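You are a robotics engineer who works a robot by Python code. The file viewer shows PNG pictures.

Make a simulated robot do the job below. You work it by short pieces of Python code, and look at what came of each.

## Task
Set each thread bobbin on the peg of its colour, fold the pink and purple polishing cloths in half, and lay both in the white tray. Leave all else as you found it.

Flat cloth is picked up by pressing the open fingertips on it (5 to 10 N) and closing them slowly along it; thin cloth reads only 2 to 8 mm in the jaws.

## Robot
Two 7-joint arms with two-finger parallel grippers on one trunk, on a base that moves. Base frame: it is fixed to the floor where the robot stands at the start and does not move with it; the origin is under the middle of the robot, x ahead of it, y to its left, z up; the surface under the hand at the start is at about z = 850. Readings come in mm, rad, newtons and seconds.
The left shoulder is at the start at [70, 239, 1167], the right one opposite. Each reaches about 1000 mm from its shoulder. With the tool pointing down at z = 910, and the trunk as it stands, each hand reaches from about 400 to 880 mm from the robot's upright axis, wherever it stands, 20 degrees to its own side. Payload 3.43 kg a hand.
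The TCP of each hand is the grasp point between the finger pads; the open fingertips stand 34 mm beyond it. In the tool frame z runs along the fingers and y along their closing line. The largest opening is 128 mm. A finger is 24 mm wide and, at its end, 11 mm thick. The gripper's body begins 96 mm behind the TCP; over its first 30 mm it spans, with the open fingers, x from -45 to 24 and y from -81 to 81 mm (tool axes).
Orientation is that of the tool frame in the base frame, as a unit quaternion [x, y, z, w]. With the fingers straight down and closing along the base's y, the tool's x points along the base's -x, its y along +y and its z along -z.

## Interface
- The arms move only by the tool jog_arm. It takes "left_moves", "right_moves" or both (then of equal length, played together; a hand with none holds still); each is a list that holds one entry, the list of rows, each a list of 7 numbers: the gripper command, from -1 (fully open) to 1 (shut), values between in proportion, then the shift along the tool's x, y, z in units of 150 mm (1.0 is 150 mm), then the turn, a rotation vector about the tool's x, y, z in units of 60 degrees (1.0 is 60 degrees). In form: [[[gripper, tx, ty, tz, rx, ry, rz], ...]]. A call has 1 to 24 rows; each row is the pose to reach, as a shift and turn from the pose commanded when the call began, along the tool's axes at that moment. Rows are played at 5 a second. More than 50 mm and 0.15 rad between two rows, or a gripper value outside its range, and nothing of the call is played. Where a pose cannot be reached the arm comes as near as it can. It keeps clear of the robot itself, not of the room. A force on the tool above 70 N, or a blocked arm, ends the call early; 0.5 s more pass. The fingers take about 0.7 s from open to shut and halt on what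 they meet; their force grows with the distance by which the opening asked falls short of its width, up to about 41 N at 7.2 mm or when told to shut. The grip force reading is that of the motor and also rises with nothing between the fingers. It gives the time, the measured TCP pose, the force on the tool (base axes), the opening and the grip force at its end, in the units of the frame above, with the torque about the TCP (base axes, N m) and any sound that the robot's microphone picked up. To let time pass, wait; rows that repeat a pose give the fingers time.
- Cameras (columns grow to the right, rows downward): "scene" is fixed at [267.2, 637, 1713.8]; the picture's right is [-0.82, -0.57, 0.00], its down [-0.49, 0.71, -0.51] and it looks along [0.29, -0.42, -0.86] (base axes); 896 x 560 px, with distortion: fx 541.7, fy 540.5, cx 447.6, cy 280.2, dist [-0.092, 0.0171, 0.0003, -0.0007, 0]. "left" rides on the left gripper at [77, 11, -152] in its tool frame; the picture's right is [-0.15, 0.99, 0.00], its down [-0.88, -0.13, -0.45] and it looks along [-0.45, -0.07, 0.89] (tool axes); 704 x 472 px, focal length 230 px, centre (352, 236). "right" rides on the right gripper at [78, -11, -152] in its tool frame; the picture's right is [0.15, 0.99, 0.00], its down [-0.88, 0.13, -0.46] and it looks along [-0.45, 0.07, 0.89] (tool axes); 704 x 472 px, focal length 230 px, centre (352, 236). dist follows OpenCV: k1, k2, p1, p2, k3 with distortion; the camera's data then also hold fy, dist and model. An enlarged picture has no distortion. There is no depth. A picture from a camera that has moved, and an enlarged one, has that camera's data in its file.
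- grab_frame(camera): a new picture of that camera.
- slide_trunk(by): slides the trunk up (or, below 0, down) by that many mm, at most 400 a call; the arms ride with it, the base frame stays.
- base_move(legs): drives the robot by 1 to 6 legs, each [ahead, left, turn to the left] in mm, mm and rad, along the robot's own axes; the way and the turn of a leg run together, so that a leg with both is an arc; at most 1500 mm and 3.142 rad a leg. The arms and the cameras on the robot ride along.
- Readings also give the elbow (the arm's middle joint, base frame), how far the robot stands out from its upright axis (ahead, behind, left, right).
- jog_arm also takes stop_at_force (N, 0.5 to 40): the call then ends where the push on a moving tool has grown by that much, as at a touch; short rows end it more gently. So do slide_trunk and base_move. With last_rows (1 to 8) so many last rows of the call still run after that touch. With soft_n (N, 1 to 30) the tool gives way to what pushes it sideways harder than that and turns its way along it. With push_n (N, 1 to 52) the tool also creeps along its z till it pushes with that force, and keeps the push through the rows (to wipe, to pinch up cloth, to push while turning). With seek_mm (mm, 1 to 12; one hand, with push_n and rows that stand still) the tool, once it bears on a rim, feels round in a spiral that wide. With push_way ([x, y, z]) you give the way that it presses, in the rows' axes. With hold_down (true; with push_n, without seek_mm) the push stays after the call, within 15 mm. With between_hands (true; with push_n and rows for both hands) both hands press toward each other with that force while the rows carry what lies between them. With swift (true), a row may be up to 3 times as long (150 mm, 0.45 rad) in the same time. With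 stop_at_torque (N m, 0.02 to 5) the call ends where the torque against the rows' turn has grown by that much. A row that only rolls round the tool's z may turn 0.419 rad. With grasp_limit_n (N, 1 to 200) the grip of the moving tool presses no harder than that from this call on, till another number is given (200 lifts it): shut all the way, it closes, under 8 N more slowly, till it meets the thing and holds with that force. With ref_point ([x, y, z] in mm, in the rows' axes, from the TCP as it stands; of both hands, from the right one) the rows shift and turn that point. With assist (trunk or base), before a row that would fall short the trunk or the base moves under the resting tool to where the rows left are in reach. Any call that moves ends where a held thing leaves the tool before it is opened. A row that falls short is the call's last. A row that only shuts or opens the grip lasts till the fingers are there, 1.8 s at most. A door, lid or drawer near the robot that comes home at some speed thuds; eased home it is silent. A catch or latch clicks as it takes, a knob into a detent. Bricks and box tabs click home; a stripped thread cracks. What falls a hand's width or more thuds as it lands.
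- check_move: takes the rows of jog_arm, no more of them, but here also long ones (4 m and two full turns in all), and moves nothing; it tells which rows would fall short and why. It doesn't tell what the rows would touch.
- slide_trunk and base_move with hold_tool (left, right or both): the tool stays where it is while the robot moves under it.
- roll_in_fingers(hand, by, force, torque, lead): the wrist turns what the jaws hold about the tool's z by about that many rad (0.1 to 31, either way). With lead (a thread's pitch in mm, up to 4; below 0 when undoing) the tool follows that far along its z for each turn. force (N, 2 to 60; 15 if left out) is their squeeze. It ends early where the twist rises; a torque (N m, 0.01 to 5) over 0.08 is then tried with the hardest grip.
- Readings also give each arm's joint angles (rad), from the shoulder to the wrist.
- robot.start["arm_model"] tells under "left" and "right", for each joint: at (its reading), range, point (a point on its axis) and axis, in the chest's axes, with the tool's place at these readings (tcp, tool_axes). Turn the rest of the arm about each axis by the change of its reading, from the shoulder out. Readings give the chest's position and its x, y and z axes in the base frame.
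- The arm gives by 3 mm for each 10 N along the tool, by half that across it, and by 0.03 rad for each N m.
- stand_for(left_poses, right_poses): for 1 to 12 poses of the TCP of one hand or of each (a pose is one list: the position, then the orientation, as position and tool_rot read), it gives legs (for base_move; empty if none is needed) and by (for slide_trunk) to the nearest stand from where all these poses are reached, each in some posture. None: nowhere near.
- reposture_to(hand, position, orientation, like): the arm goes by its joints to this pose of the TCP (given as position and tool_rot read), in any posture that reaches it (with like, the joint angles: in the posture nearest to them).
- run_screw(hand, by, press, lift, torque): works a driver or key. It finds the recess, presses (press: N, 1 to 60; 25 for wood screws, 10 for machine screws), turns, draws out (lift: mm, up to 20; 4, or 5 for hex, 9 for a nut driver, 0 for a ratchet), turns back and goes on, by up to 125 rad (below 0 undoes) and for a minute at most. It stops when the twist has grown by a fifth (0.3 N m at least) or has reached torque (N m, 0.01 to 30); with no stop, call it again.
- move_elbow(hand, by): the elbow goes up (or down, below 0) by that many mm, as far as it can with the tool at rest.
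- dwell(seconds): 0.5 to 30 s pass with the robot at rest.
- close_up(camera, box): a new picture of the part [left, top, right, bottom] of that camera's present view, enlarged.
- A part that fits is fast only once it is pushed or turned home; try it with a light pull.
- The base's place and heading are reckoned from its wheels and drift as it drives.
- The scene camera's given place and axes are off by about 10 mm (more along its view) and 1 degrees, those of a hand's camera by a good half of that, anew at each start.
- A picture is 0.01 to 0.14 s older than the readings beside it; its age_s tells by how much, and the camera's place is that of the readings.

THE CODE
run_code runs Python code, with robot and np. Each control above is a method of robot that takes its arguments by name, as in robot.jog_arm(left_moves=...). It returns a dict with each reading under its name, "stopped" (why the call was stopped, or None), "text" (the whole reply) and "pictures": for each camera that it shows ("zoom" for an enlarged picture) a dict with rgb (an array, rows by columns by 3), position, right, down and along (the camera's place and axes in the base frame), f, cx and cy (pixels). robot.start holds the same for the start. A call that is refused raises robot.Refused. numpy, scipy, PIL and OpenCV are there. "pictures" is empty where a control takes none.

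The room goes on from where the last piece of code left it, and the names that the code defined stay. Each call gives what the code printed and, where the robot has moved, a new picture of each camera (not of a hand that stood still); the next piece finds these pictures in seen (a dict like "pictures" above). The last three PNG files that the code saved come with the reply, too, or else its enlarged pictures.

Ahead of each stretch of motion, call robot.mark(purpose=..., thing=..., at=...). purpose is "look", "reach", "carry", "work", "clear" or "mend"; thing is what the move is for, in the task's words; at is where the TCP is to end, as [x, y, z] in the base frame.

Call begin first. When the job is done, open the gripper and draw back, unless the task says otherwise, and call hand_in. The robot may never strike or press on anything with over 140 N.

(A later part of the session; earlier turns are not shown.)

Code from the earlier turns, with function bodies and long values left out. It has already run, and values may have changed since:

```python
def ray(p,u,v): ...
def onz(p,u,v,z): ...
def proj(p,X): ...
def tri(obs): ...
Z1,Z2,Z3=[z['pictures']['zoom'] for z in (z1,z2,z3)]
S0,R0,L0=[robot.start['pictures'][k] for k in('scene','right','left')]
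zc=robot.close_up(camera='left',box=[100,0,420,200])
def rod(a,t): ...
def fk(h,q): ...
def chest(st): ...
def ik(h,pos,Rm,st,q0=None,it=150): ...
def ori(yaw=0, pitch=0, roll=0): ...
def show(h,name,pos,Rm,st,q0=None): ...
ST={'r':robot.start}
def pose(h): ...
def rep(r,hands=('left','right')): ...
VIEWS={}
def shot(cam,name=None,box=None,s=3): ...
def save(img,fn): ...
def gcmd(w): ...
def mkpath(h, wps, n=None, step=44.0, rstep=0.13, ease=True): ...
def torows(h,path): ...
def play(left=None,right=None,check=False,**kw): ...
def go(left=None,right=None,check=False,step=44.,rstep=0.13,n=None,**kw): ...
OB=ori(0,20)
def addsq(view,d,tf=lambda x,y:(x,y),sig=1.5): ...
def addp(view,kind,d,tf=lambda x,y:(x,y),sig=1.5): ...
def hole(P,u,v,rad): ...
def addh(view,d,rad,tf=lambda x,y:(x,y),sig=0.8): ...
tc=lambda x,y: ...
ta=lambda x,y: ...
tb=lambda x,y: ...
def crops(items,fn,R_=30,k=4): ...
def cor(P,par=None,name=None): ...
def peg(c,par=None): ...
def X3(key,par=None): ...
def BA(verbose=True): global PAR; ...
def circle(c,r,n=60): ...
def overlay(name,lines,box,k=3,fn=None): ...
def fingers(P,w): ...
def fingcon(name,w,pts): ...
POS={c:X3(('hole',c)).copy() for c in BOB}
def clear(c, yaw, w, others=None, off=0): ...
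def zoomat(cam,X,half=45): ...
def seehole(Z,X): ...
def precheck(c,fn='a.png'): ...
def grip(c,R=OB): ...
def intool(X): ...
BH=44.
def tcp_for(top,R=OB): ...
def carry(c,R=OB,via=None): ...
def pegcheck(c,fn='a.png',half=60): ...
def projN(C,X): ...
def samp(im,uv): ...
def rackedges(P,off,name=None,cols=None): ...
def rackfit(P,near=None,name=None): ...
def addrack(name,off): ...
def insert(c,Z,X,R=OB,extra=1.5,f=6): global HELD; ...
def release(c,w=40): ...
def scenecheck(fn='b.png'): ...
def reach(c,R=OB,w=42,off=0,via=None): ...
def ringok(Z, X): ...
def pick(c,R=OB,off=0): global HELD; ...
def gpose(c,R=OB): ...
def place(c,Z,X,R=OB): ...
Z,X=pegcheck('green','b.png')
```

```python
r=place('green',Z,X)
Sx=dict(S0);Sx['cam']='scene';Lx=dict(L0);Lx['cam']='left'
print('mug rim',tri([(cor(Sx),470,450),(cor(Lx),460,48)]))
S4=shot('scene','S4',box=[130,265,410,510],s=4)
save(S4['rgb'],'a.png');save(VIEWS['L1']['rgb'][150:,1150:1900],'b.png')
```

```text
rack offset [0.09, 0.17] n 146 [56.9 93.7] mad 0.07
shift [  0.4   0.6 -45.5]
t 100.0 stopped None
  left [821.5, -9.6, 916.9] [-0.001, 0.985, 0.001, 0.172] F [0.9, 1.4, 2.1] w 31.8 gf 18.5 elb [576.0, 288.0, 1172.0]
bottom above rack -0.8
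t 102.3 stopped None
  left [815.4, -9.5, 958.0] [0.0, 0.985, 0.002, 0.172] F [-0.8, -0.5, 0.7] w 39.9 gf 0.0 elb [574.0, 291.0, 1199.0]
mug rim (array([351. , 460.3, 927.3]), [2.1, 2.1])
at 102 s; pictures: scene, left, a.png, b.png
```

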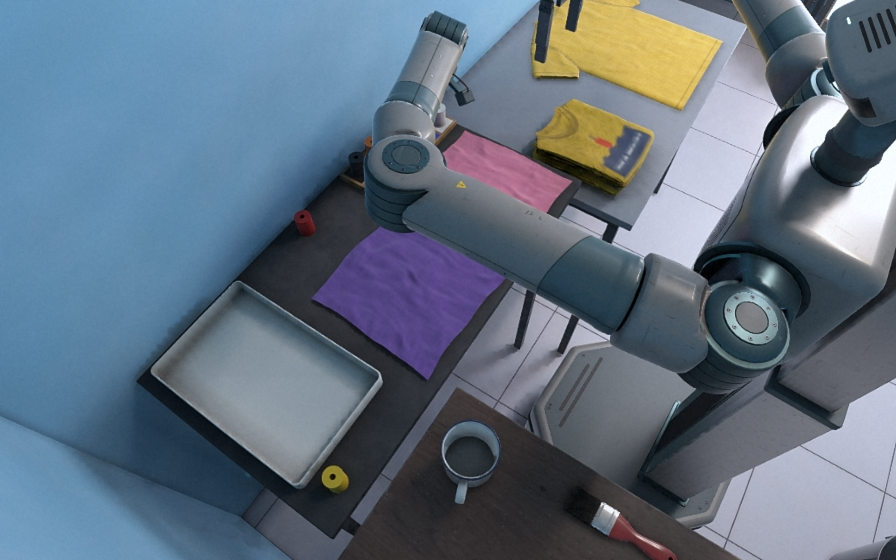

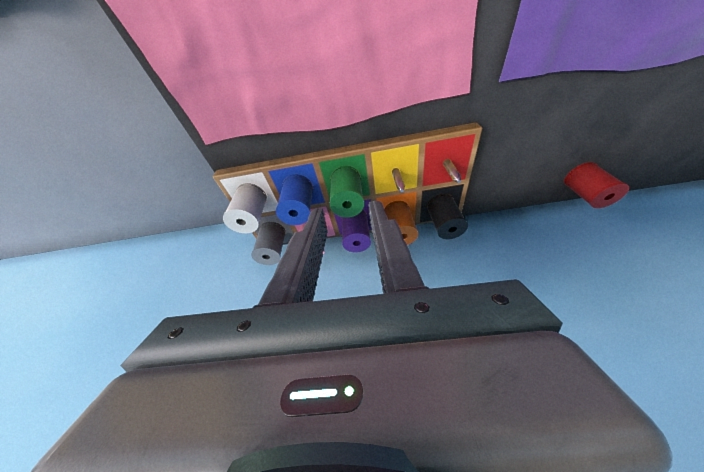

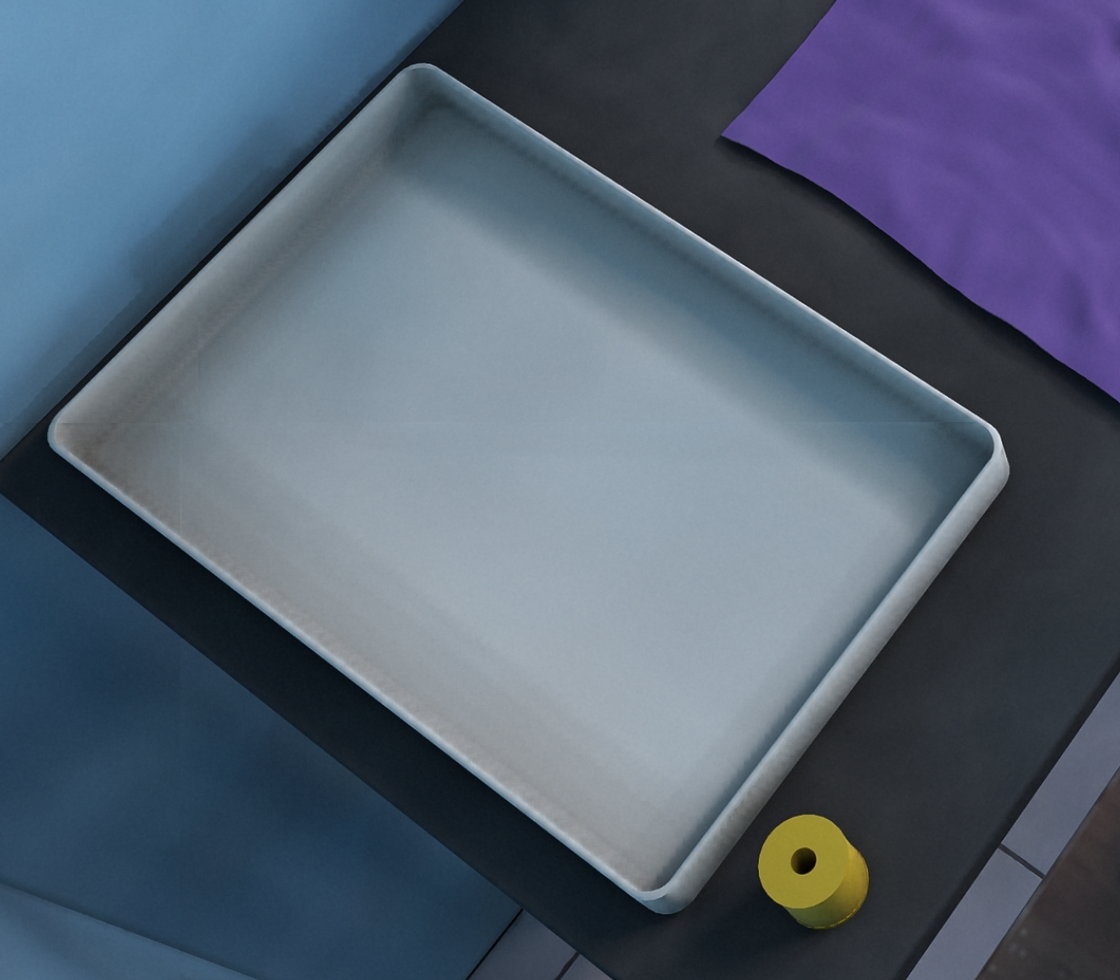

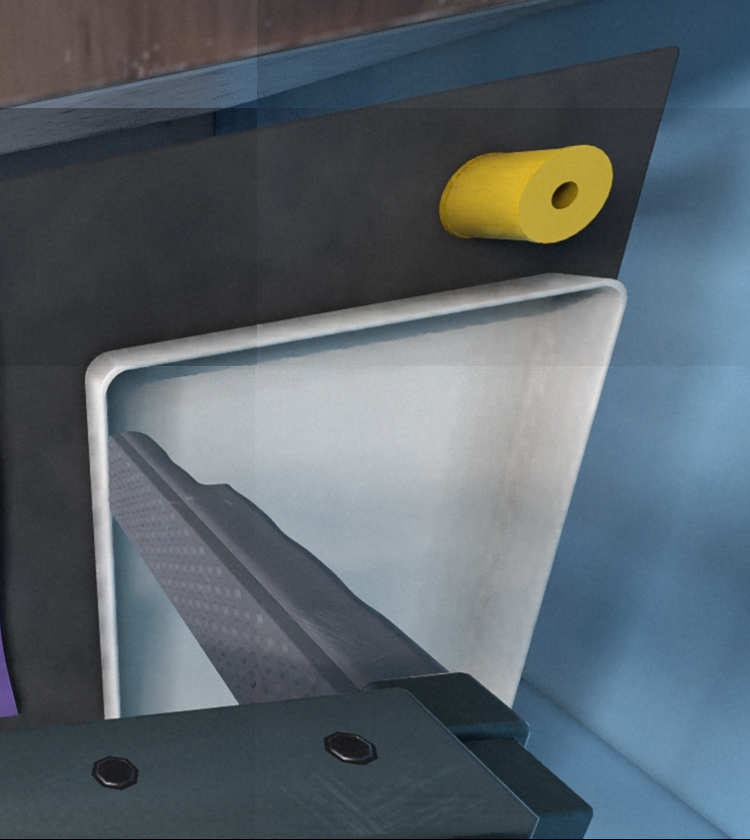

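```python
C4=cor(S4);CL1=cor(VIEWS['L1'],None,'L1')
print('rim near-left',tri([(C4,652,895),(CL1,1150+622,150+287)]),'near-right',tri([(C4,996,440),(CL1,1150+109,150+374)]))
for z in(872,878):print([onz(C4,u,v,z) for u,v in[(420,66),(50,436),(652,895),(996,440),(824,668),(700,238),(350,673),(230,245)]])
RY=ori(20,20)
r=reach('yellow',RY,w=46);X=precheck('yellow')
```

```text
rim near-left (array([541.8, 646.3, 882.2]), [0.1, 0.1]) near-right (array([549. , 435.5, 882.8]), [0.8, 0.8])
[array([886.7, 444.5, 872. ]), array([879.1, 659.9, 872. ]), array([545.1, 646.5, 872. ]), array([553.6, 433.1, 872. ]), array([549. , 545.6, 872. ]), array([719.4, 435.1, 872. ]), array([700.6, 655.1, 872. ]), array([886.8, 556.7, 872. ])]
[array([882.2, 445.8, 878. ]), array([874.7, 659.7, 878. ]), array([543. , 646.4, 878. ]), array([551.6, 434.5, 878. ]), array([546.9, 546.2, 878. ]), array([716.2, 436.5, 878. ]), array([697.5, 654.9, 878. ]), array([882.4, 557.2, 878. ])]
t 106.2 stopped stopped in row 18 (left hand): the arm was blocked (forearm on something outside); the commanded pose is now the measured one
  left [517.9, 536.8, 955.9] [-0.168, 0.97, 0.03, 0.171] F [-0.9, -0.7, 1.3] w 45.9 gf 0.1 elb [139.0, 669.0, 1164.0]
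yellow seen [502.4 606.3 891.4] expected [501.8 605.2 891.4]
at 106 s; hardest press of base, trunk or arm so far: 45 N; pictures: scene, left, a.png
```

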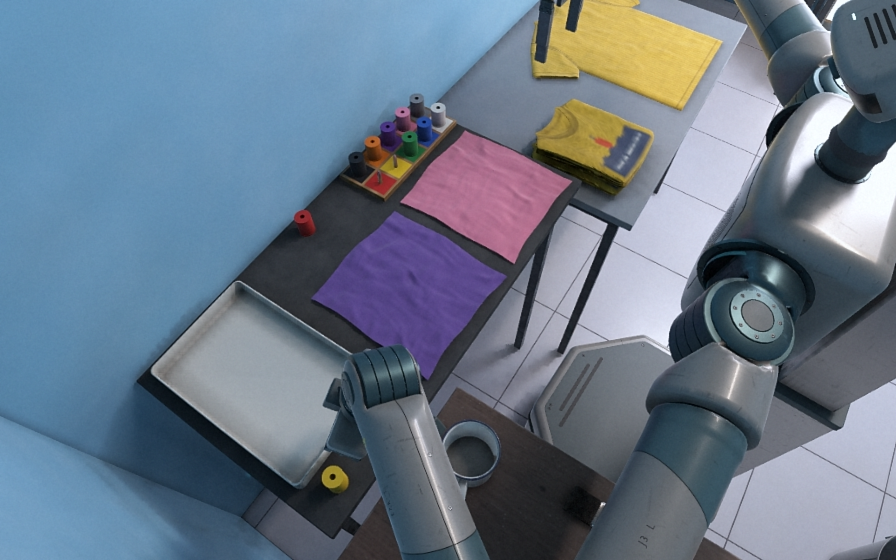

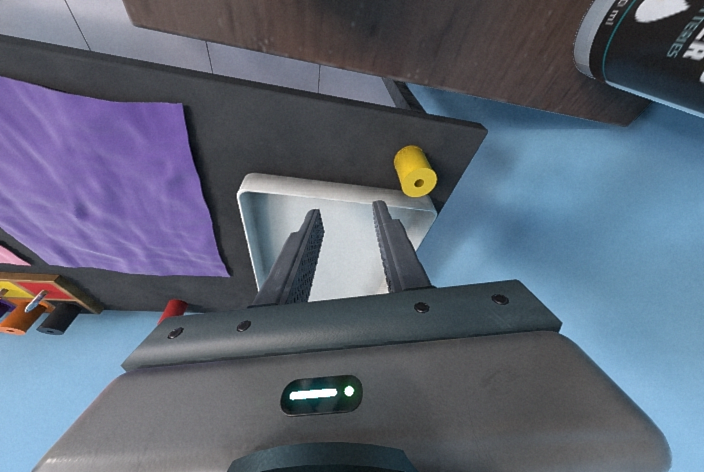

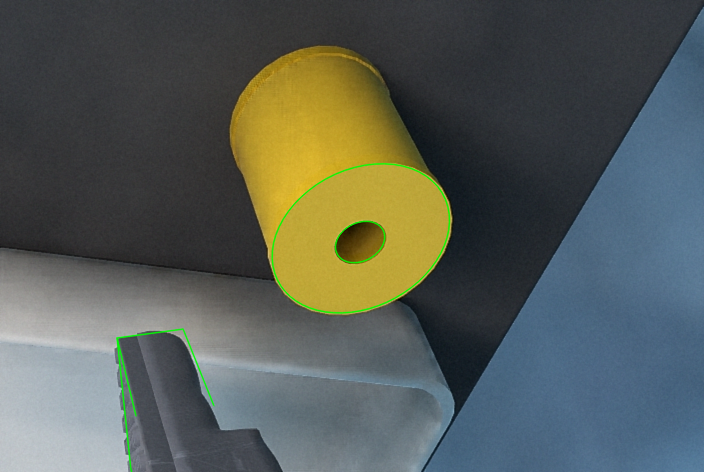

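```python
print(r['text'])
Lb=dict(seen['left']);Lb['cam']='left';CB=cor(Lb);CS=cor(Sx)
print('wall-floor',onz(cor(Z3),409,509,0),onz(cor(Z3),470,560,0))
print('cab corner',tri([(CB,133,24),(cor(Lx),365,154)]))
for z in(820,835):print('cab back corner',onz(CB,627,125,z),onz(CB,650,102,z),'bottle',onz(CB,574,45,z),onz(CB,598,80,z))
q=np.array(r['left_joint angles']);x,R,P,AX=fk('left',q);print(P+np.array(r['chest position']))
a=robot.close_up(camera='left',box=[480,0,704,150]);b=robot.close_up(camera='scene',box=[330,400,760,560])
c=robot.close_up(camera='right',box=[480,0,704,150])
```

```text
clock: 106.2
left_position: [517.9, 536.8, 955.9]
left_tool_rot: [-0.168, 0.97, 0.03, 0.171]
left_contact_force: [-0.9, -0.7, 1.3]
left_torque: [0.11, -0.07, 0.02]
left_gripper_width: 45.9
left_gripper_force: 0.1
left_joint angles: [1.686, 1.672, -1.649, 2.246, 1.306, -1.391, 0.939]
left_elbow: [139.0, 669.0, 1164.0]
right_position: [679.3, -353.7, 1028.5]
right_tool_rot: [0.0, 1.0, 0.001, -0.001]
right_contact_force: [0.6, -0.1, -0.3]
right_torque: [0.01, 0.12, 0.01]
right_gripper_width: 128.1
right_gripper_force: 0.0
right_joint angles: [1.682, 0.942, -1.463, 1.738, -1.473, 1.756, -2.332]
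right_elbow: [425.0, -566.0, 1203.0]
left joints allow a turn about the tool's z of: [3.84, -1.92]
the left forearm leant on something, up to 52 N
trunk travel left (down, up): [-648.0, 292.0]
robot x, y, heading: [81.2, 1.0, 0.002]
stands out: [660.0, 300.0, 740.0, 650.0]
chest position: [81.9, -3.8, 1167.8]
chest axes: [[1.0, 0.0003, -0.0025], [-0.0002, 1.0, 0.0038], [0.0025, -0.0038, 1.0]]
hardest press of base, trunk or arm so far: 45 N
stops so far: 1
stopped in row 18 (left hand): the arm was blocked (forearm on something outside); the commanded pose is now the measured one
wall-floor [906.8 833.3   0. ] [775.  828.9  -0. ]
cab corner (array([439.6, 367.4, 844.4]), [1.0, 1.0])
cab back corner [428. 850. 820.] [404.  848.9 820. ] bottle [382.  722.3 820. ] [399.3 771.6 820. ]
cab back corner [426. 830. 835.] [403.4 829.  835. ] bottle [382.7 709.8 835. ] [398.9 756.2 835. ]
[[ 147.3  157.9 1168.6]
 [ 147.3  234.1 1168.7]
 [ 134.4  361.9 1167.4]
 [ 136.8  663.6 1165.5]
 [ 244.8  632.5 1170.1]
 [ 436.8  508.1 1179. ]
 [ 454.9  514.3 1127.4]]
at 106 s; hardest press of base, trunk or arm so far: 45 N; pictures: 229_zoom.png, 230_zoom.png, 231_zoom.png
```

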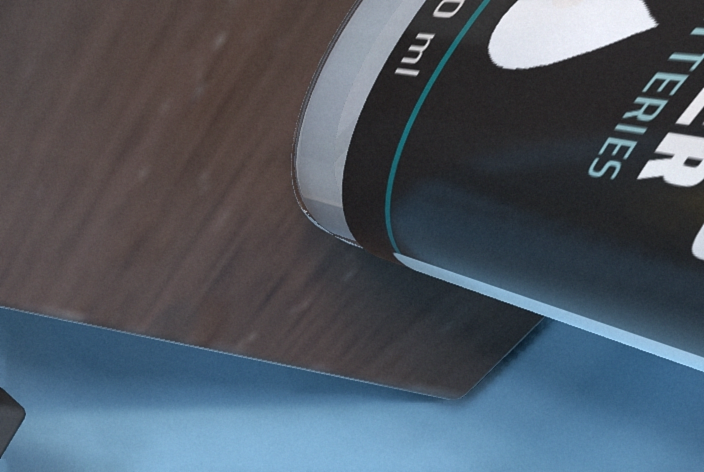

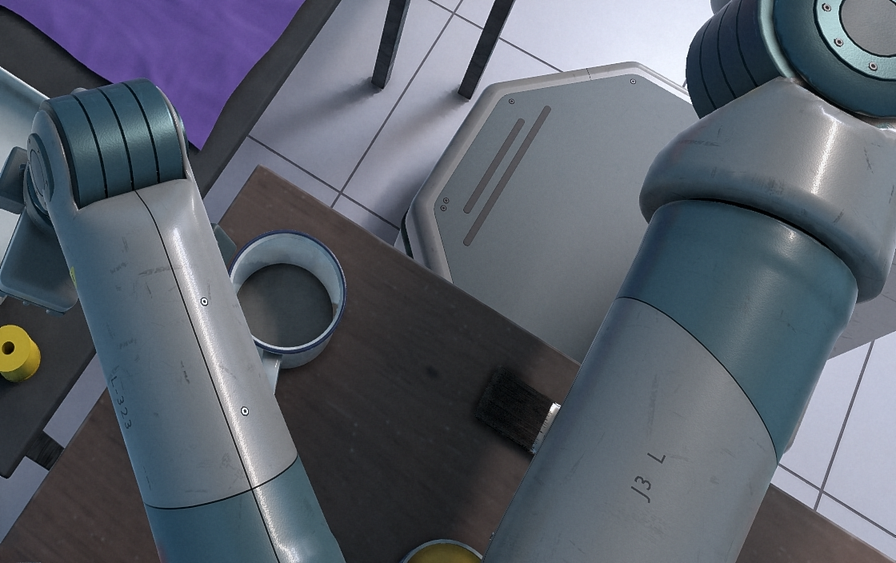

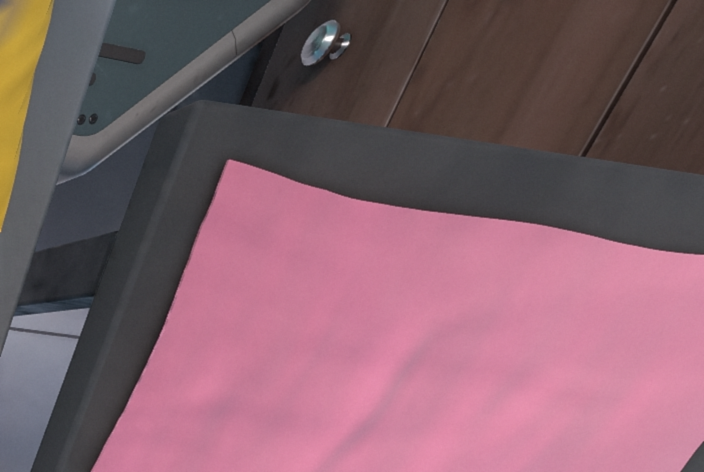

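```python
Zb=dict(b['pictures']['zoom']);Zb['cam']='scene';Cb=cor(Zb)
legs=[onz(Cb,378,87,0),onz(Cb,466,97,0)];print('legs',legs, onz(cor(Lx),238,137,0),onz(cor(Lx),261,163,0))
Lc=dict(zc['pictures']['zoom']);Lc['cam']='left';Cc=cor(Lc)
# base corners seen by the left camera at the start (base then 83 mm further back) and by the scene camera now
Cc2=dict(Cc);Cc2['position']=Cc['position']+[79,0.4,0]
for nm,p1,p2 in [('screw fr',(511,101),(249,191)),('screw r',(632,82),(125,100)),('screw fl',(445,208),(372,172))]:
    print(nm,tri([(Cb,*p1),(Cc2,*p2)]))
for z in(60,200,230):print(z,[ (onz(Cc2,u,v,z)-[77,1,0])[:2] for u,v in[(110,118),(255,225),(412,216),(484,92)]])
save(VIEWS['L1']['rgb'][:480,300:1150],'a.png')
```

```text
legs [array([ 526.8, -119.4,    0. ]), array([ 392.9, -190.6,    0. ])] [ 394.7 -193.8    0. ] [ 525.4 -123.5    0. ]
screw fr (array([314.8, -86.1, 286.3]), [0.6, 0.6])
screw r (array([ 186.1, -216.4,  281.6]), [1.4, 1.4])
screw fl (array([314.5,  98.4, 267. ]), [0.2, 0.2])
60 [array([  59.7, -399. ]), array([ 253.1, -210.2]), array([281. ,  94.1]), array([117.4, 268.6])]
200 [array([ 101. , -305.5]), array([ 270.5, -140.1]), array([294.9, 126.5]), array([151.6, 279.3])]
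230 [array([ 109.9, -285.4]), array([ 274.2, -125. ]), array([297.9, 133.4]), array([158.9, 281.6])]
at 106 s; hardest press of base, trunk or arm so far: 45 N; pictures: a.png
```

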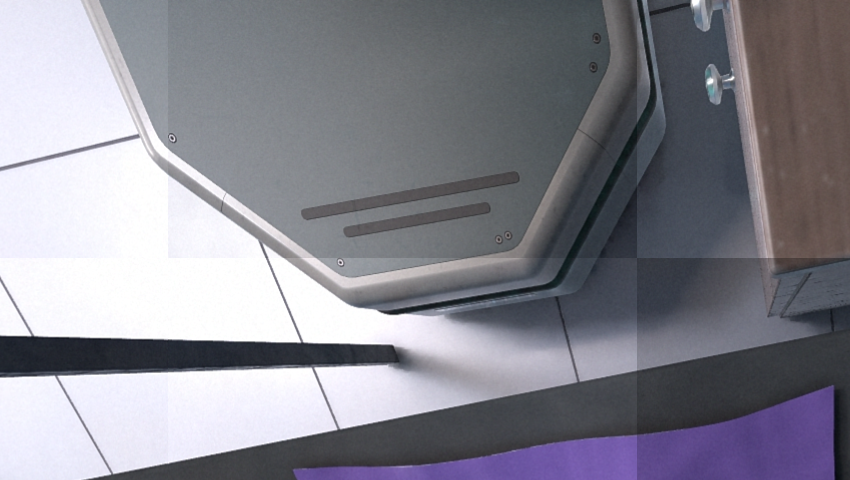

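```python
Xy0=X.copy()
robot.mark(purpose='mend',thing='yellow bobbin',at=[518,495,956])
r=rep(robot.base_move(legs=[[0,-45,0]]));print(r['text'])
X=precheck('yellow');print(X-Xy0)
```

```text
t 108.0 stopped stopped in leg 1: the robot was blocked (left forearm on something outside, left, 1.12 m up); the commanded pose is now the measured one
  left [518.6, 532.6, 956.5] [-0.168, 0.97, 0.03, 0.172] F [-0.8, -0.7, 0.8] w 45.9 gf 0.3 elb [140.0, 665.0, 1164.0]
  right [679.0, -357.5, 1028.6] [0.0, 1.0, 0.001, -0.001] F [0.3, -0.3, -0.1] w 128.1 gf 0.1 elb [425.0, -570.0, 1203.0]
clock: 108.0
left_position: [518.6, 532.6, 956.5]
left_tool_rot: [-0.168, 0.97, 0.03, 0.172]
left_contact_force: [-0.8, -0.7, 0.8]
left_torque: [0.1, -0.07, 0.02]
left_gripper_width: 45.9
left_gripper_force: 0.3
left_joint angles: [1.686, 1.669, -1.648, 2.243, 1.307, -1.393, 0.941]
left_elbow: [140.0, 665.0, 1164.0]
right_position: [679.0, -357.5, 1028.6]
right_tool_rot: [0.0, 1.0, 0.001, -0.001]
right_contact_force: [0.3, -0.3, -0.1]
right_torque: [0.02, 0.06, 0.01]
right_gripper_width: 128.1
right_gripper_force: 0.1
right_joint angles: [1.682, 0.941, -1.463, 1.738, -1.473, 1.756, -2.33]
right_elbow: [425.0, -570.0, 1203.0]
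the left forearm leant on something, up to 66 N
trunk travel left (down, up): [-648.0, 292.0]
robot x, y, heading: [76.8, -3.8, -0.001]
stands out: [660.0, 300.0, 740.0, 650.0]
chest position: [81.7, -8.0, 1167.5]
chest axes: [[1.0, 0.0001, -0.0023], [-0.0001, 1.0, 0.0041], [0.0023, -0.0041, 1.0]]
hardest press of base, trunk or arm so far: 62 N
stops so far: 2
stopped in leg 1: the robot was blocked (left forearm on something outside, left, 1.12 m up); the commanded pose is now the measured one
yellow seen [502.6 606.  891.4] expected [501.8 605.2 891.4]
[ 0.2 -0.3  0. ]
at 108 s; hardest press of base, trunk or arm so far: 62 N; pictures: scene, right, left, a.png
```

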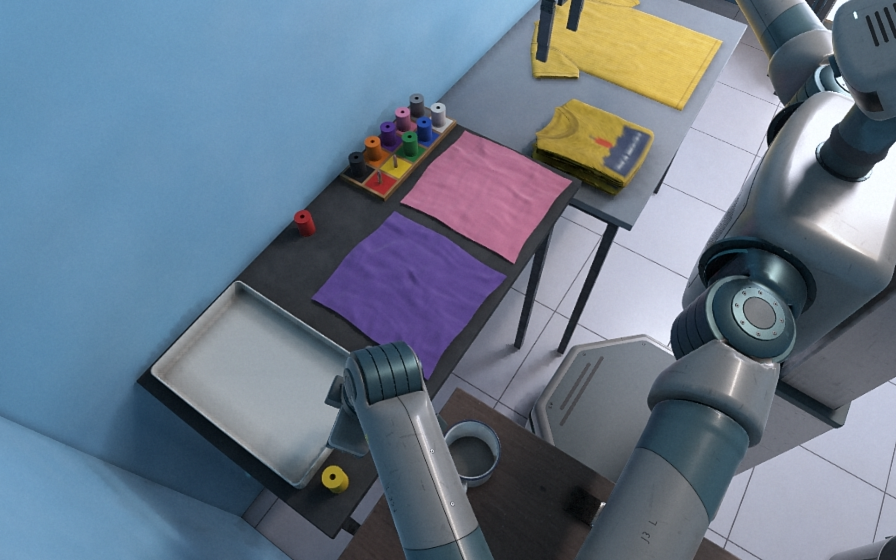

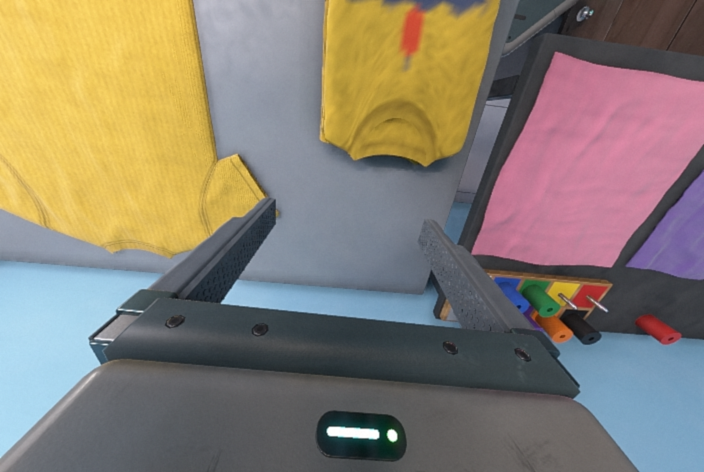

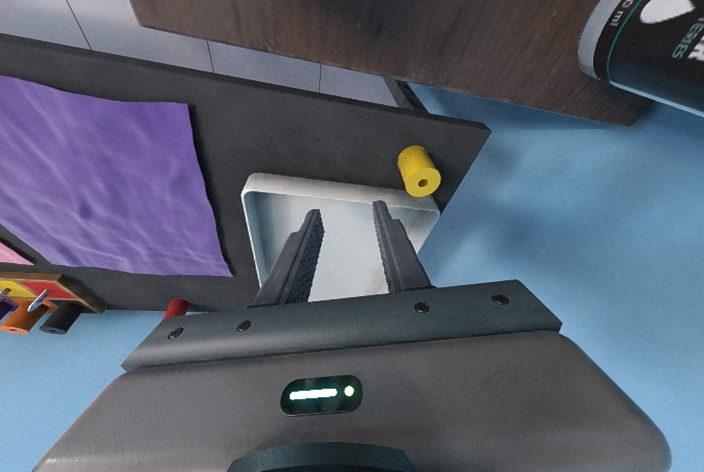

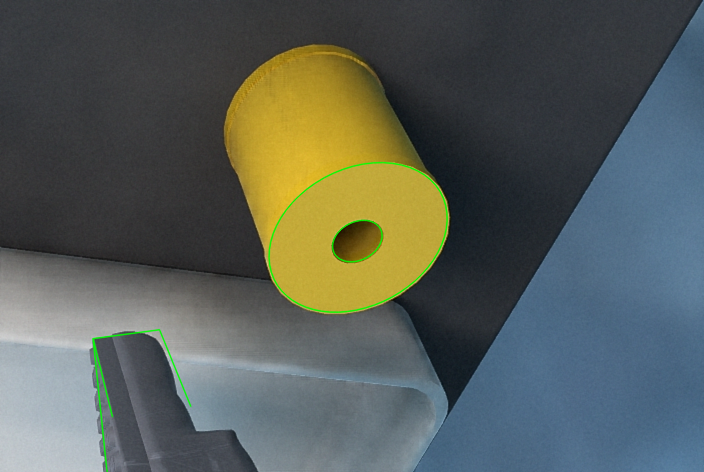

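```python
import os,glob
print([f for f in sorted(os.listdir('.')) if 'zoom' not in f])
zz=robot.close_up(camera='scene',box=[460,480,610,560])
Zs=dict(zz['pictures']['zoom']);Zs['cam']='scene'
for z in (845,950,1050,1120):print(z,onz(CS,535,559,z),onz(CS,500,559,z),onz(CS,460,559,z))
print(Zs['rgb'].shape)
```

```text
['.link', '.mark', '.new', '.shown', 'L1.png', 'L2.png', 'R1.png', 'S1.png', 'a.png', 'b.png', 'c.png', 'now.json', 'pics', 'printed.txt']
845 [193.3 521.8 845. ] [235.6 551.1 845. ] [283.7 584.9 845. ]
950 [201.1 534.9 950. ] [238.3 560.7 950. ] [280.6 590.4 950. ]
1050 [ 208.6  547.4 1050. ] [ 241.   569.8 1050. ] [ 277.8  595.7 1050. ]
1120 [ 213.8  556.1 1120. ] [ 242.8  576.2 1120. ] [ 275.8  599.4 1120. ]
(563, 896, 3)
at 108 s; hardest press of base, trunk or arm so far: 62 N; pictures: 236_zoom.png
```

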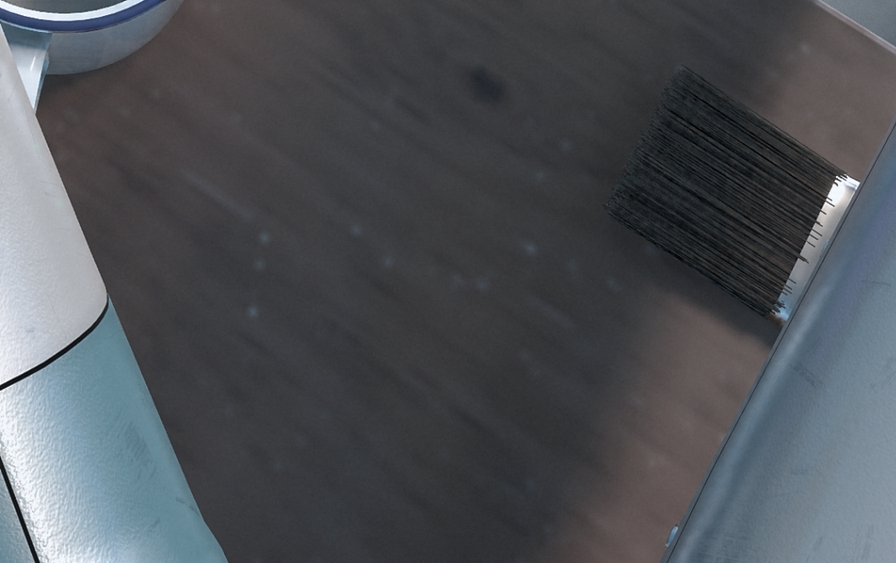

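```python
zz=robot.close_up(camera='scene',box=[330,400,760,560]);Zs=dict(zz['pictures']['zoom']);Zs['cam']='scene'
for z in (880,950,1050,1120):print(z,onz(cor(Zs),445,541,z),onz(cor(Zs),403,560,z))
zz2=robot.close_up(camera='scene',box=[400,520,700,560]);print(zz2['text']);Zs2=dict(zz2['pictures']['zoom']);Zs2['cam']='scene'
```

```text
880 [174.6 526.3 880. ] [192.2 552.7 880. ]
950 [181.6 535.  950. ] [197.7 559.2 950. ]
1050 [ 191.6  547.4 1050. ] [ 205.6  568.5 1050. ]
1120 [ 198.6  556.2 1120. ] [ 211.1  575.  1120. ]
2.86 times; it has an f, cx and cy of its own
at 108 s; hardest press of base, trunk or arm so far: 62 N; pictures: 237_zoom.png, 238_zoom.png
```

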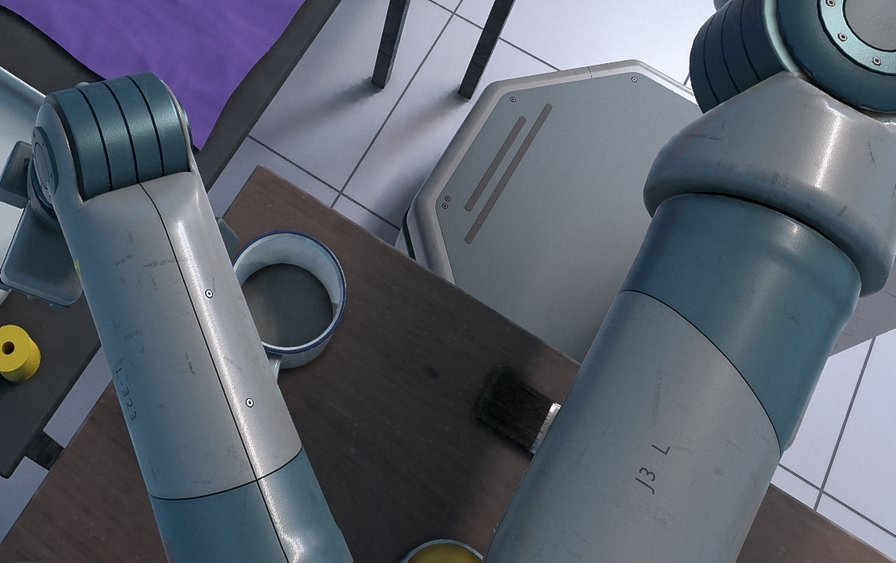

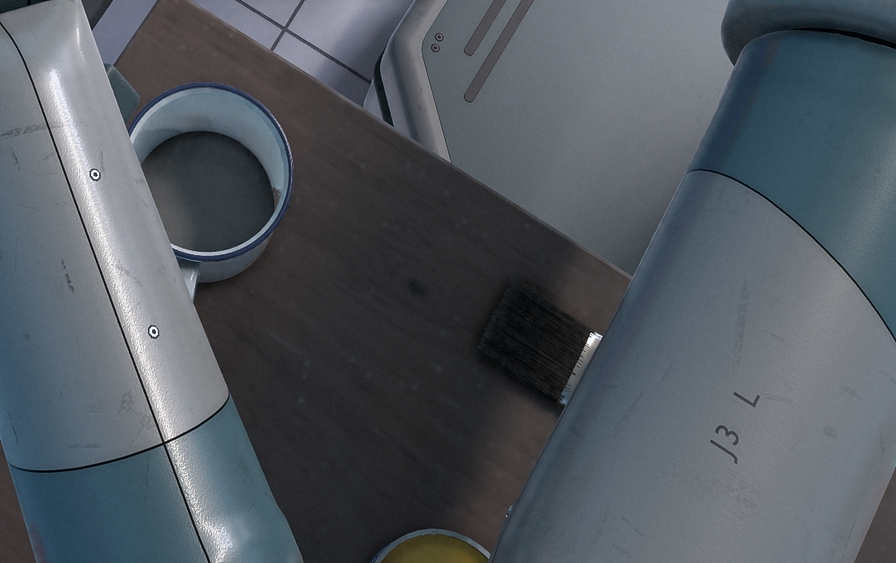

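```python
robot.mark(purpose='mend',thing='yellow bobbin',at=[518,535,1076])
r=rep(robot.slide_trunk(by=120,stop_at_force=15));print(r['text'])
zz2=robot.close_up(camera='scene',box=[400,520,700,560])
```

```text
t 116.2 stopped None
  left [519.3, 535.7, 1074.1] [-0.169, 0.97, 0.028, 0.171] F [-0.9, -0.7, 0.9] w 45.9 gf 0.0 elb [141.0, 665.0, 1282.0]
  right [679.1, -353.6, 1149.7] [0.0, 1.0, -0.001, -0.001] F [0.8, -0.5, -0.1] w 128.1 gf 0.1 elb [424.0, -571.0, 1322.0]
clock: 116.2
left_position: [519.3, 535.7, 1074.1]
left_tool_rot: [-0.169, 0.97, 0.028, 0.171]
left_contact_force: [-0.9, -0.7, 0.9]
left_torque: [0.11, -0.09, 0.02]
left_gripper_width: 45.9
left_gripper_force: 0.0
left_joint angles: [1.707, 1.667, -1.658, 2.246, 1.311, -1.403, 0.944]
left_elbow: [141.0, 665.0, 1282.0]
right_position: [679.1, -353.6, 1149.7]
right_tool_rot: [0.0, 1.0, -0.001, -0.001]
right_contact_force: [0.8, -0.5, -0.1]
right_torque: [0.09, 0.14, -0.02]
right_gripper_width: 128.1
right_gripper_force: 0.1
right_joint angles: [1.686, 0.944, -1.463, 1.74, -1.47, 1.758, -2.332]
right_elbow: [424.0, -571.0, 1322.0]
the left forearm leant on something, up to 50 N
trunk travel left (down, up): [-768.0, 172.0]
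robot x, y, heading: [76.8, -3.9, -0.001]
stands out: [660.0, 300.0, 740.0, 640.0]
chest position: [82.7, -2.8, 1285.6]
chest axes: [[1.0, 0.0001, -0.0029], [-0.0001, 1.0, -0.0006], [0.0029, 0.0006, 1.0]]
hardest press of base, trunk or arm so far: 62 N
stops so far: 2
at 116 s; hardest press of base, trunk or arm so far: 62 N; pictures: scene, right, left, 240_zoom.png
```

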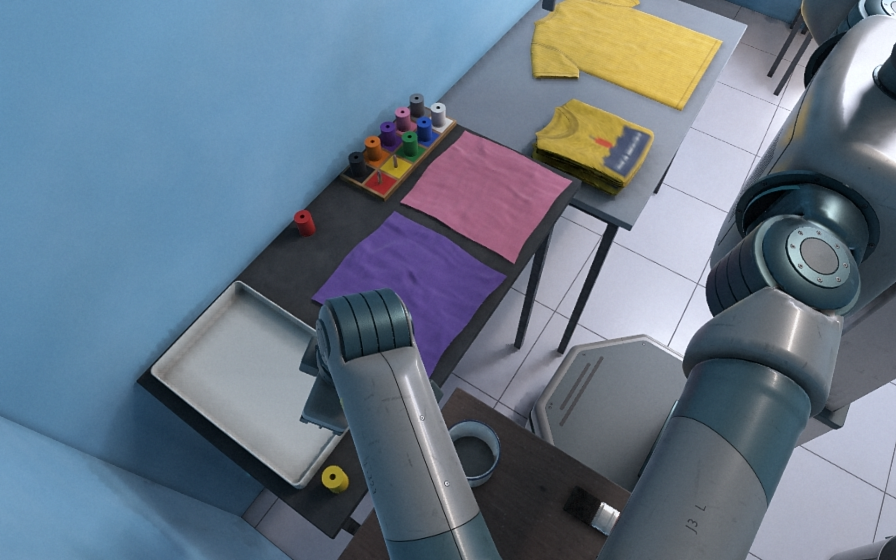

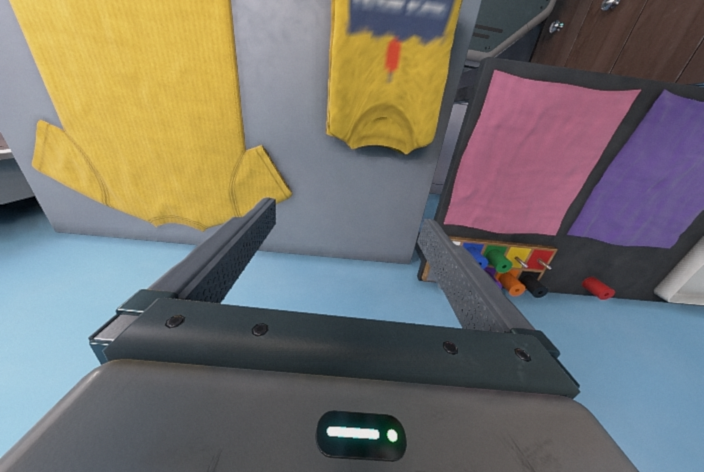

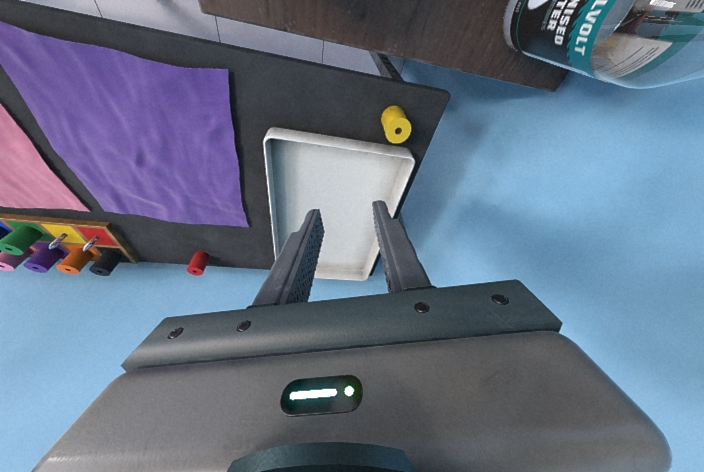

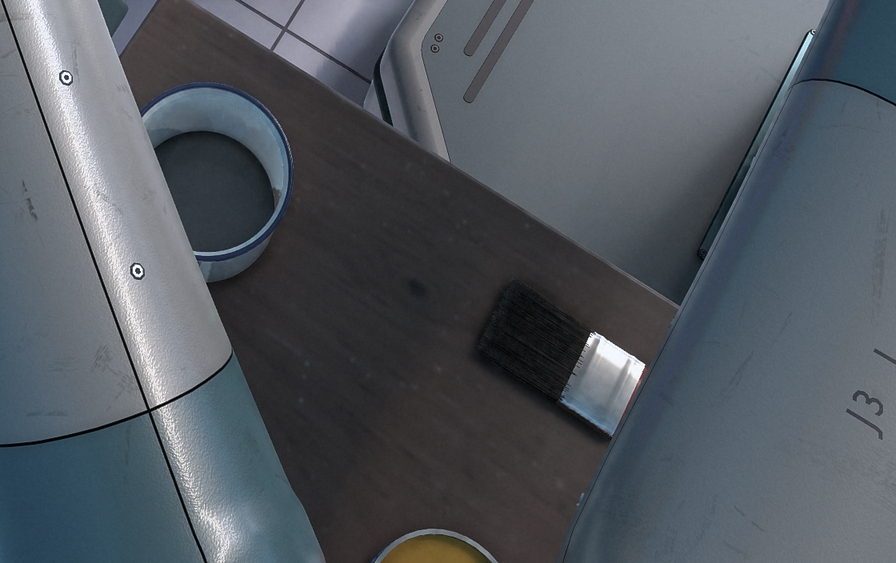

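```python
RY=ori(80,20)
w=[([497,560,1040],RY,41)]
go(left=w,check=True)
robot.mark(purpose='reach',thing='yellow bobbin',at=gpose('yellow',RY).tolist())
r=go(left=w)
L5=shot('left','L5',box=[300,0,704,330],s=2);save(L5['rgb'][::-1,::-1],'a.png')
```

```text
every row is in reach
t 119.6 stopped None
  left [497.0, 558.9, 1039.9] [-0.634, 0.754, 0.111, 0.133] F [-0.6, -1.2, 0.8] w 42.9 gf 0.1 elb [196.0, 663.0, 1284.0]
at 120 s; hardest press of base, trunk or arm so far: 62 N; pictures: scene, left, a.png
```

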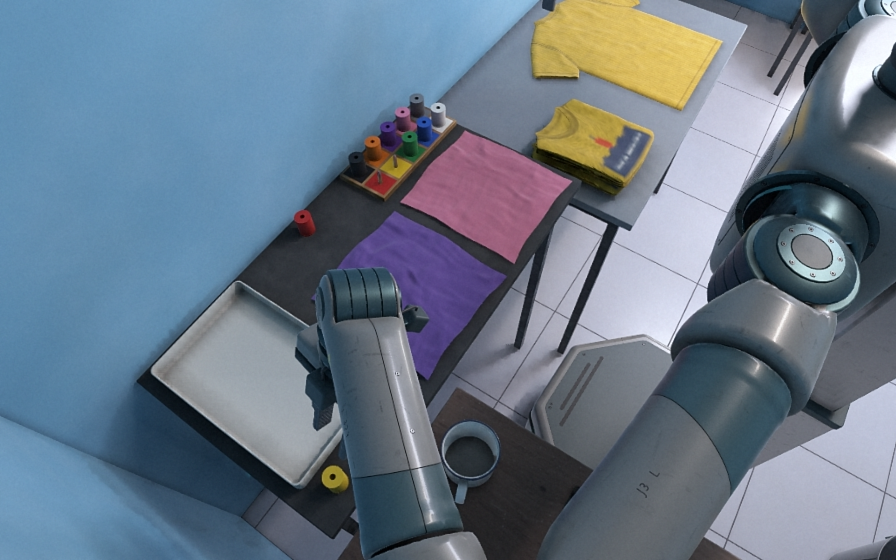

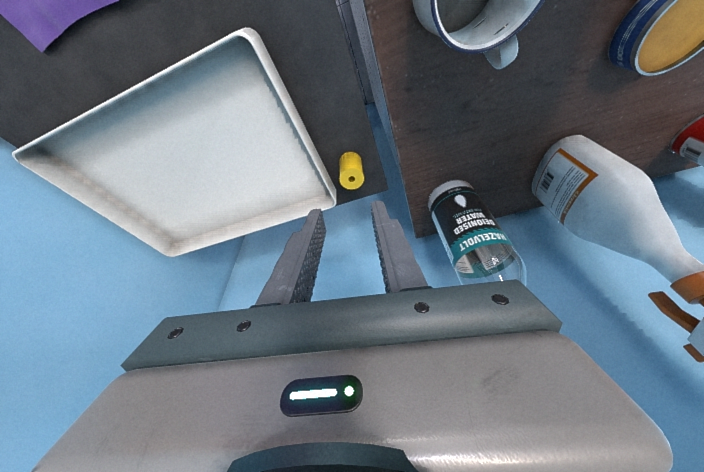

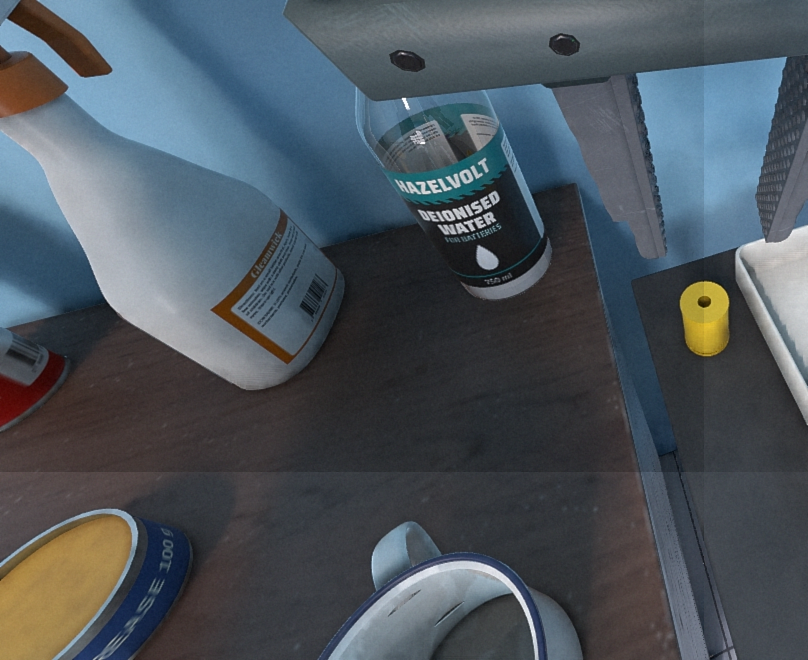

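```python
L5f=dict(seen['left']);L5f['cam']='left';C5=cor(L5f)
print('spray base',onz(C5,578,136,845),onz(C5,533,180,845),'water',onz(C5,450,182,845))
Zy=zoomat('left',POS['yellow'],50);X=seehole(Zy,POS['yellow']);print(X)
ls=[circle(X,16.2)]+[[[x,540,882.5],[x,660,882.5]] for x in(535,540,545)]+[[[540,540,847],[540,660,847]]]
g=X+[0,0,-9]-22*RY[:,2]+1.2*RY[:,1];ls+=fingers({'tcp':g,'R':RY},40)
overlay(Zy,ls,[0,0,704,472],2,'a.png');
```

```text
spray base [177.5 678.1 845. ] [221.9 740.9 845. ] water [356.6 697.6 845. ]
[501.4 608.3 891.4]
at 120 s; hardest press of base, trunk or arm so far: 62 N; pictures: a.png
```

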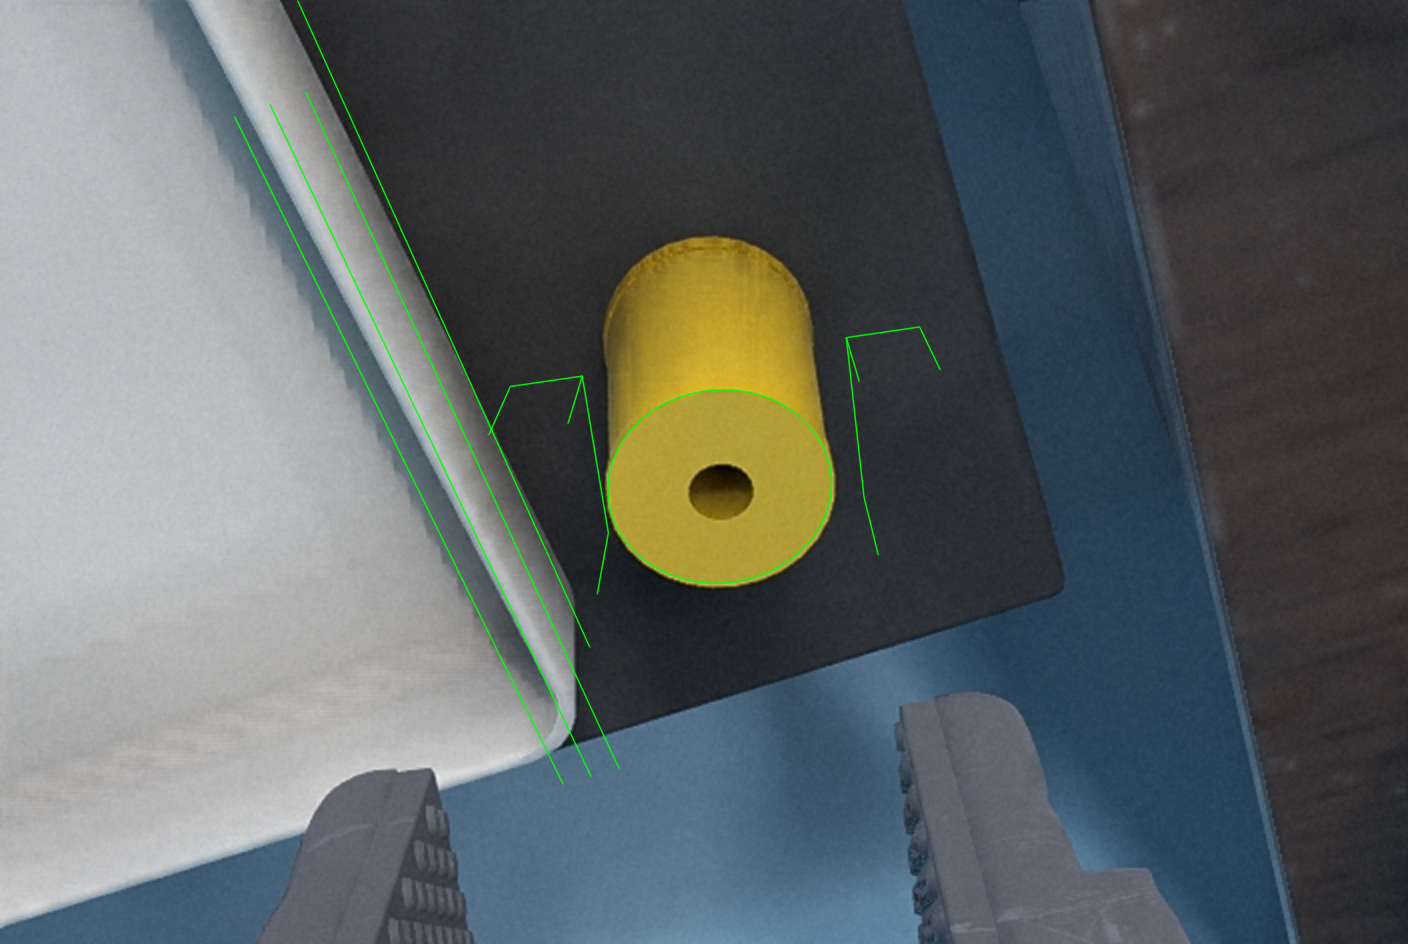

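```python
POS['yellow'][:2]=X[:2];RY=ori(86,20)
g=gpose('yellow',RY);pre=g-38*RY[:,2]
robot.mark(purpose='reach',thing='yellow bobbin',at=g.tolist())
r=go(left=[(pre,RY,39.5)],step=28);print(r['chest position'])
X=precheck('yellow')
```

```text
t 121.2 stopped None
  left [497.7, 588.0, 938.9] [-0.67, 0.722, 0.119, 0.129] F [-0.6, -1.0, 0.8] w 39.9 gf 0.1 elb [209.0, 661.0, 1273.0]
[83.0, -2.9, 1287.4]
yellow seen [501.1 608.7 891.4] expected [501.4 608.3 891.4]
at 121 s; hardest press of base, trunk or arm so far: 62 N; pictures: scene, left, a.png
```

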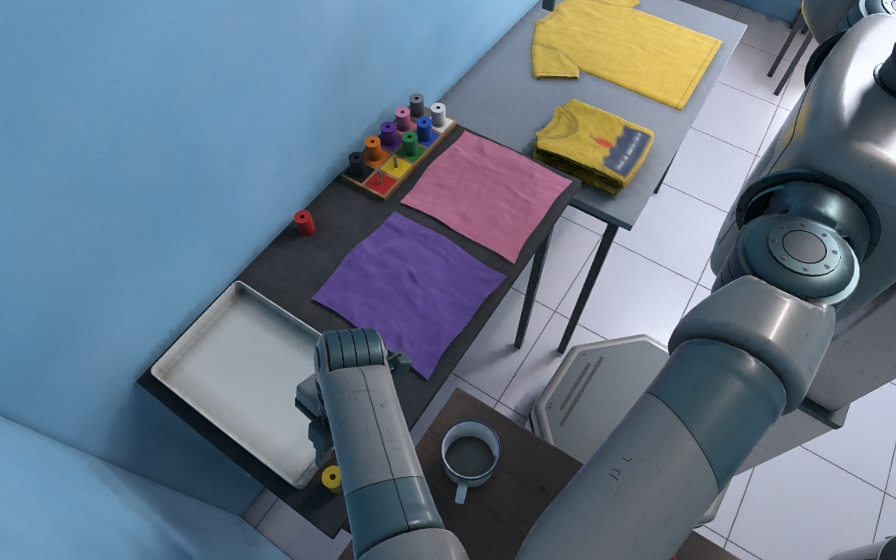

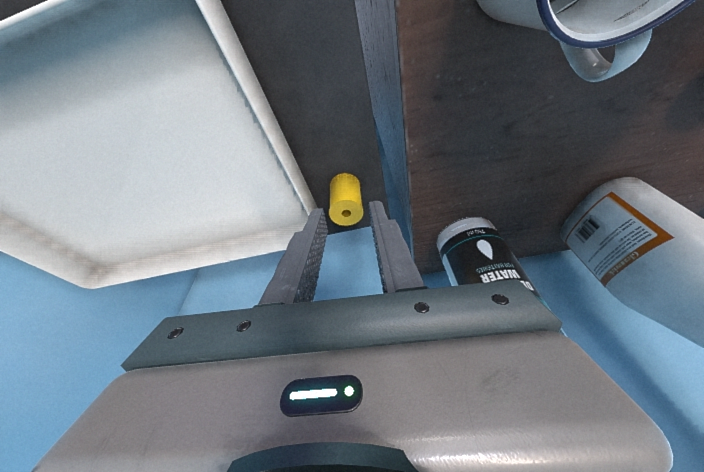

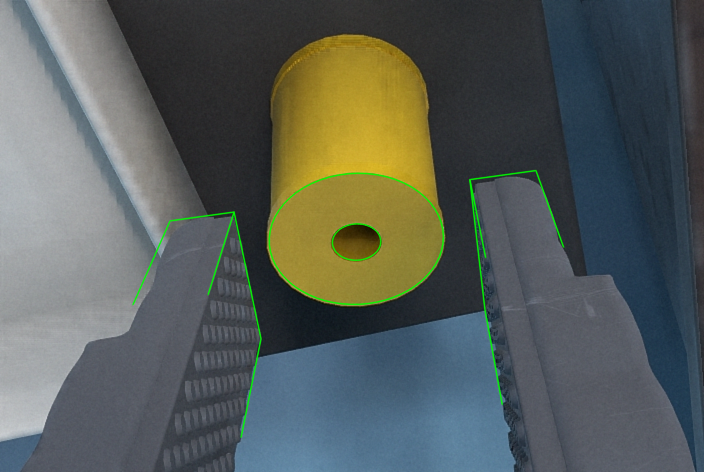

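```python
def carry(c,R=OB,step=36):
    p0,R0_=pose('left');pg=peg(c);over=tcp_for([pg[0],pg[1],pg[2]+35.5+8+BH],R)
    d=over-p0;d[2]=0;u=d/np.linalg.norm(d);zc=over[2]+24
    w=[(p0+[0,0,40],R0_,None),([*(p0+u*12)[:2],p0[2]+66],R0_,None),([*(p0+u*55)[:2],zc],None,None),([*(over-u*22)[:2],zc-3],R,None),(over,R,None)]
    robot.mark(purpose='carry',thing=c+' bobbin',at=tcp_for([pg[0],pg[1],pg[2]+BH],R).tolist())
    return go(left=w,step=step)
pick('yellow',RY);r=carry('yellow',step=42);Z,X=pegcheck('yellow','b.png');rackfit(Z,peg('yellow'))
```

```text
yellow seen [501.1 608.7 891.4] expected [501.4 608.3 891.4]
ring (np.float64(0.053638333704540575), np.float64(0.49750072202353574))
t 123.0 stopped None
  left [499.6, 601.0, 903.3] [-0.672, 0.719, 0.12, 0.126] F [-0.8, -1.4, 0.7] w 31.8 gf 19.2 elb [217.0, 660.0, 1266.0]
held [-3.4  0.1 13.9]
t 127.6 stopped None
  left [818.8, 42.6, 963.7] [0.001, 0.984, -0.002, 0.175] F [-1.4, -0.1, 0.9] w 31.8 gf 19.3 elb [566.0, 332.0, 1255.0]
held hole [825.7  41.5 951.9] expected [826.8  42.6 951.9] peg [827.1  43.5 862. ]
rack offset [0.16, 0.15] n 146 [62.7 87.9] mad 0.08
at 128 s; hardest press of base, trunk or arm so far: 62 N; pictures: scene, left, a.png, b.png
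```

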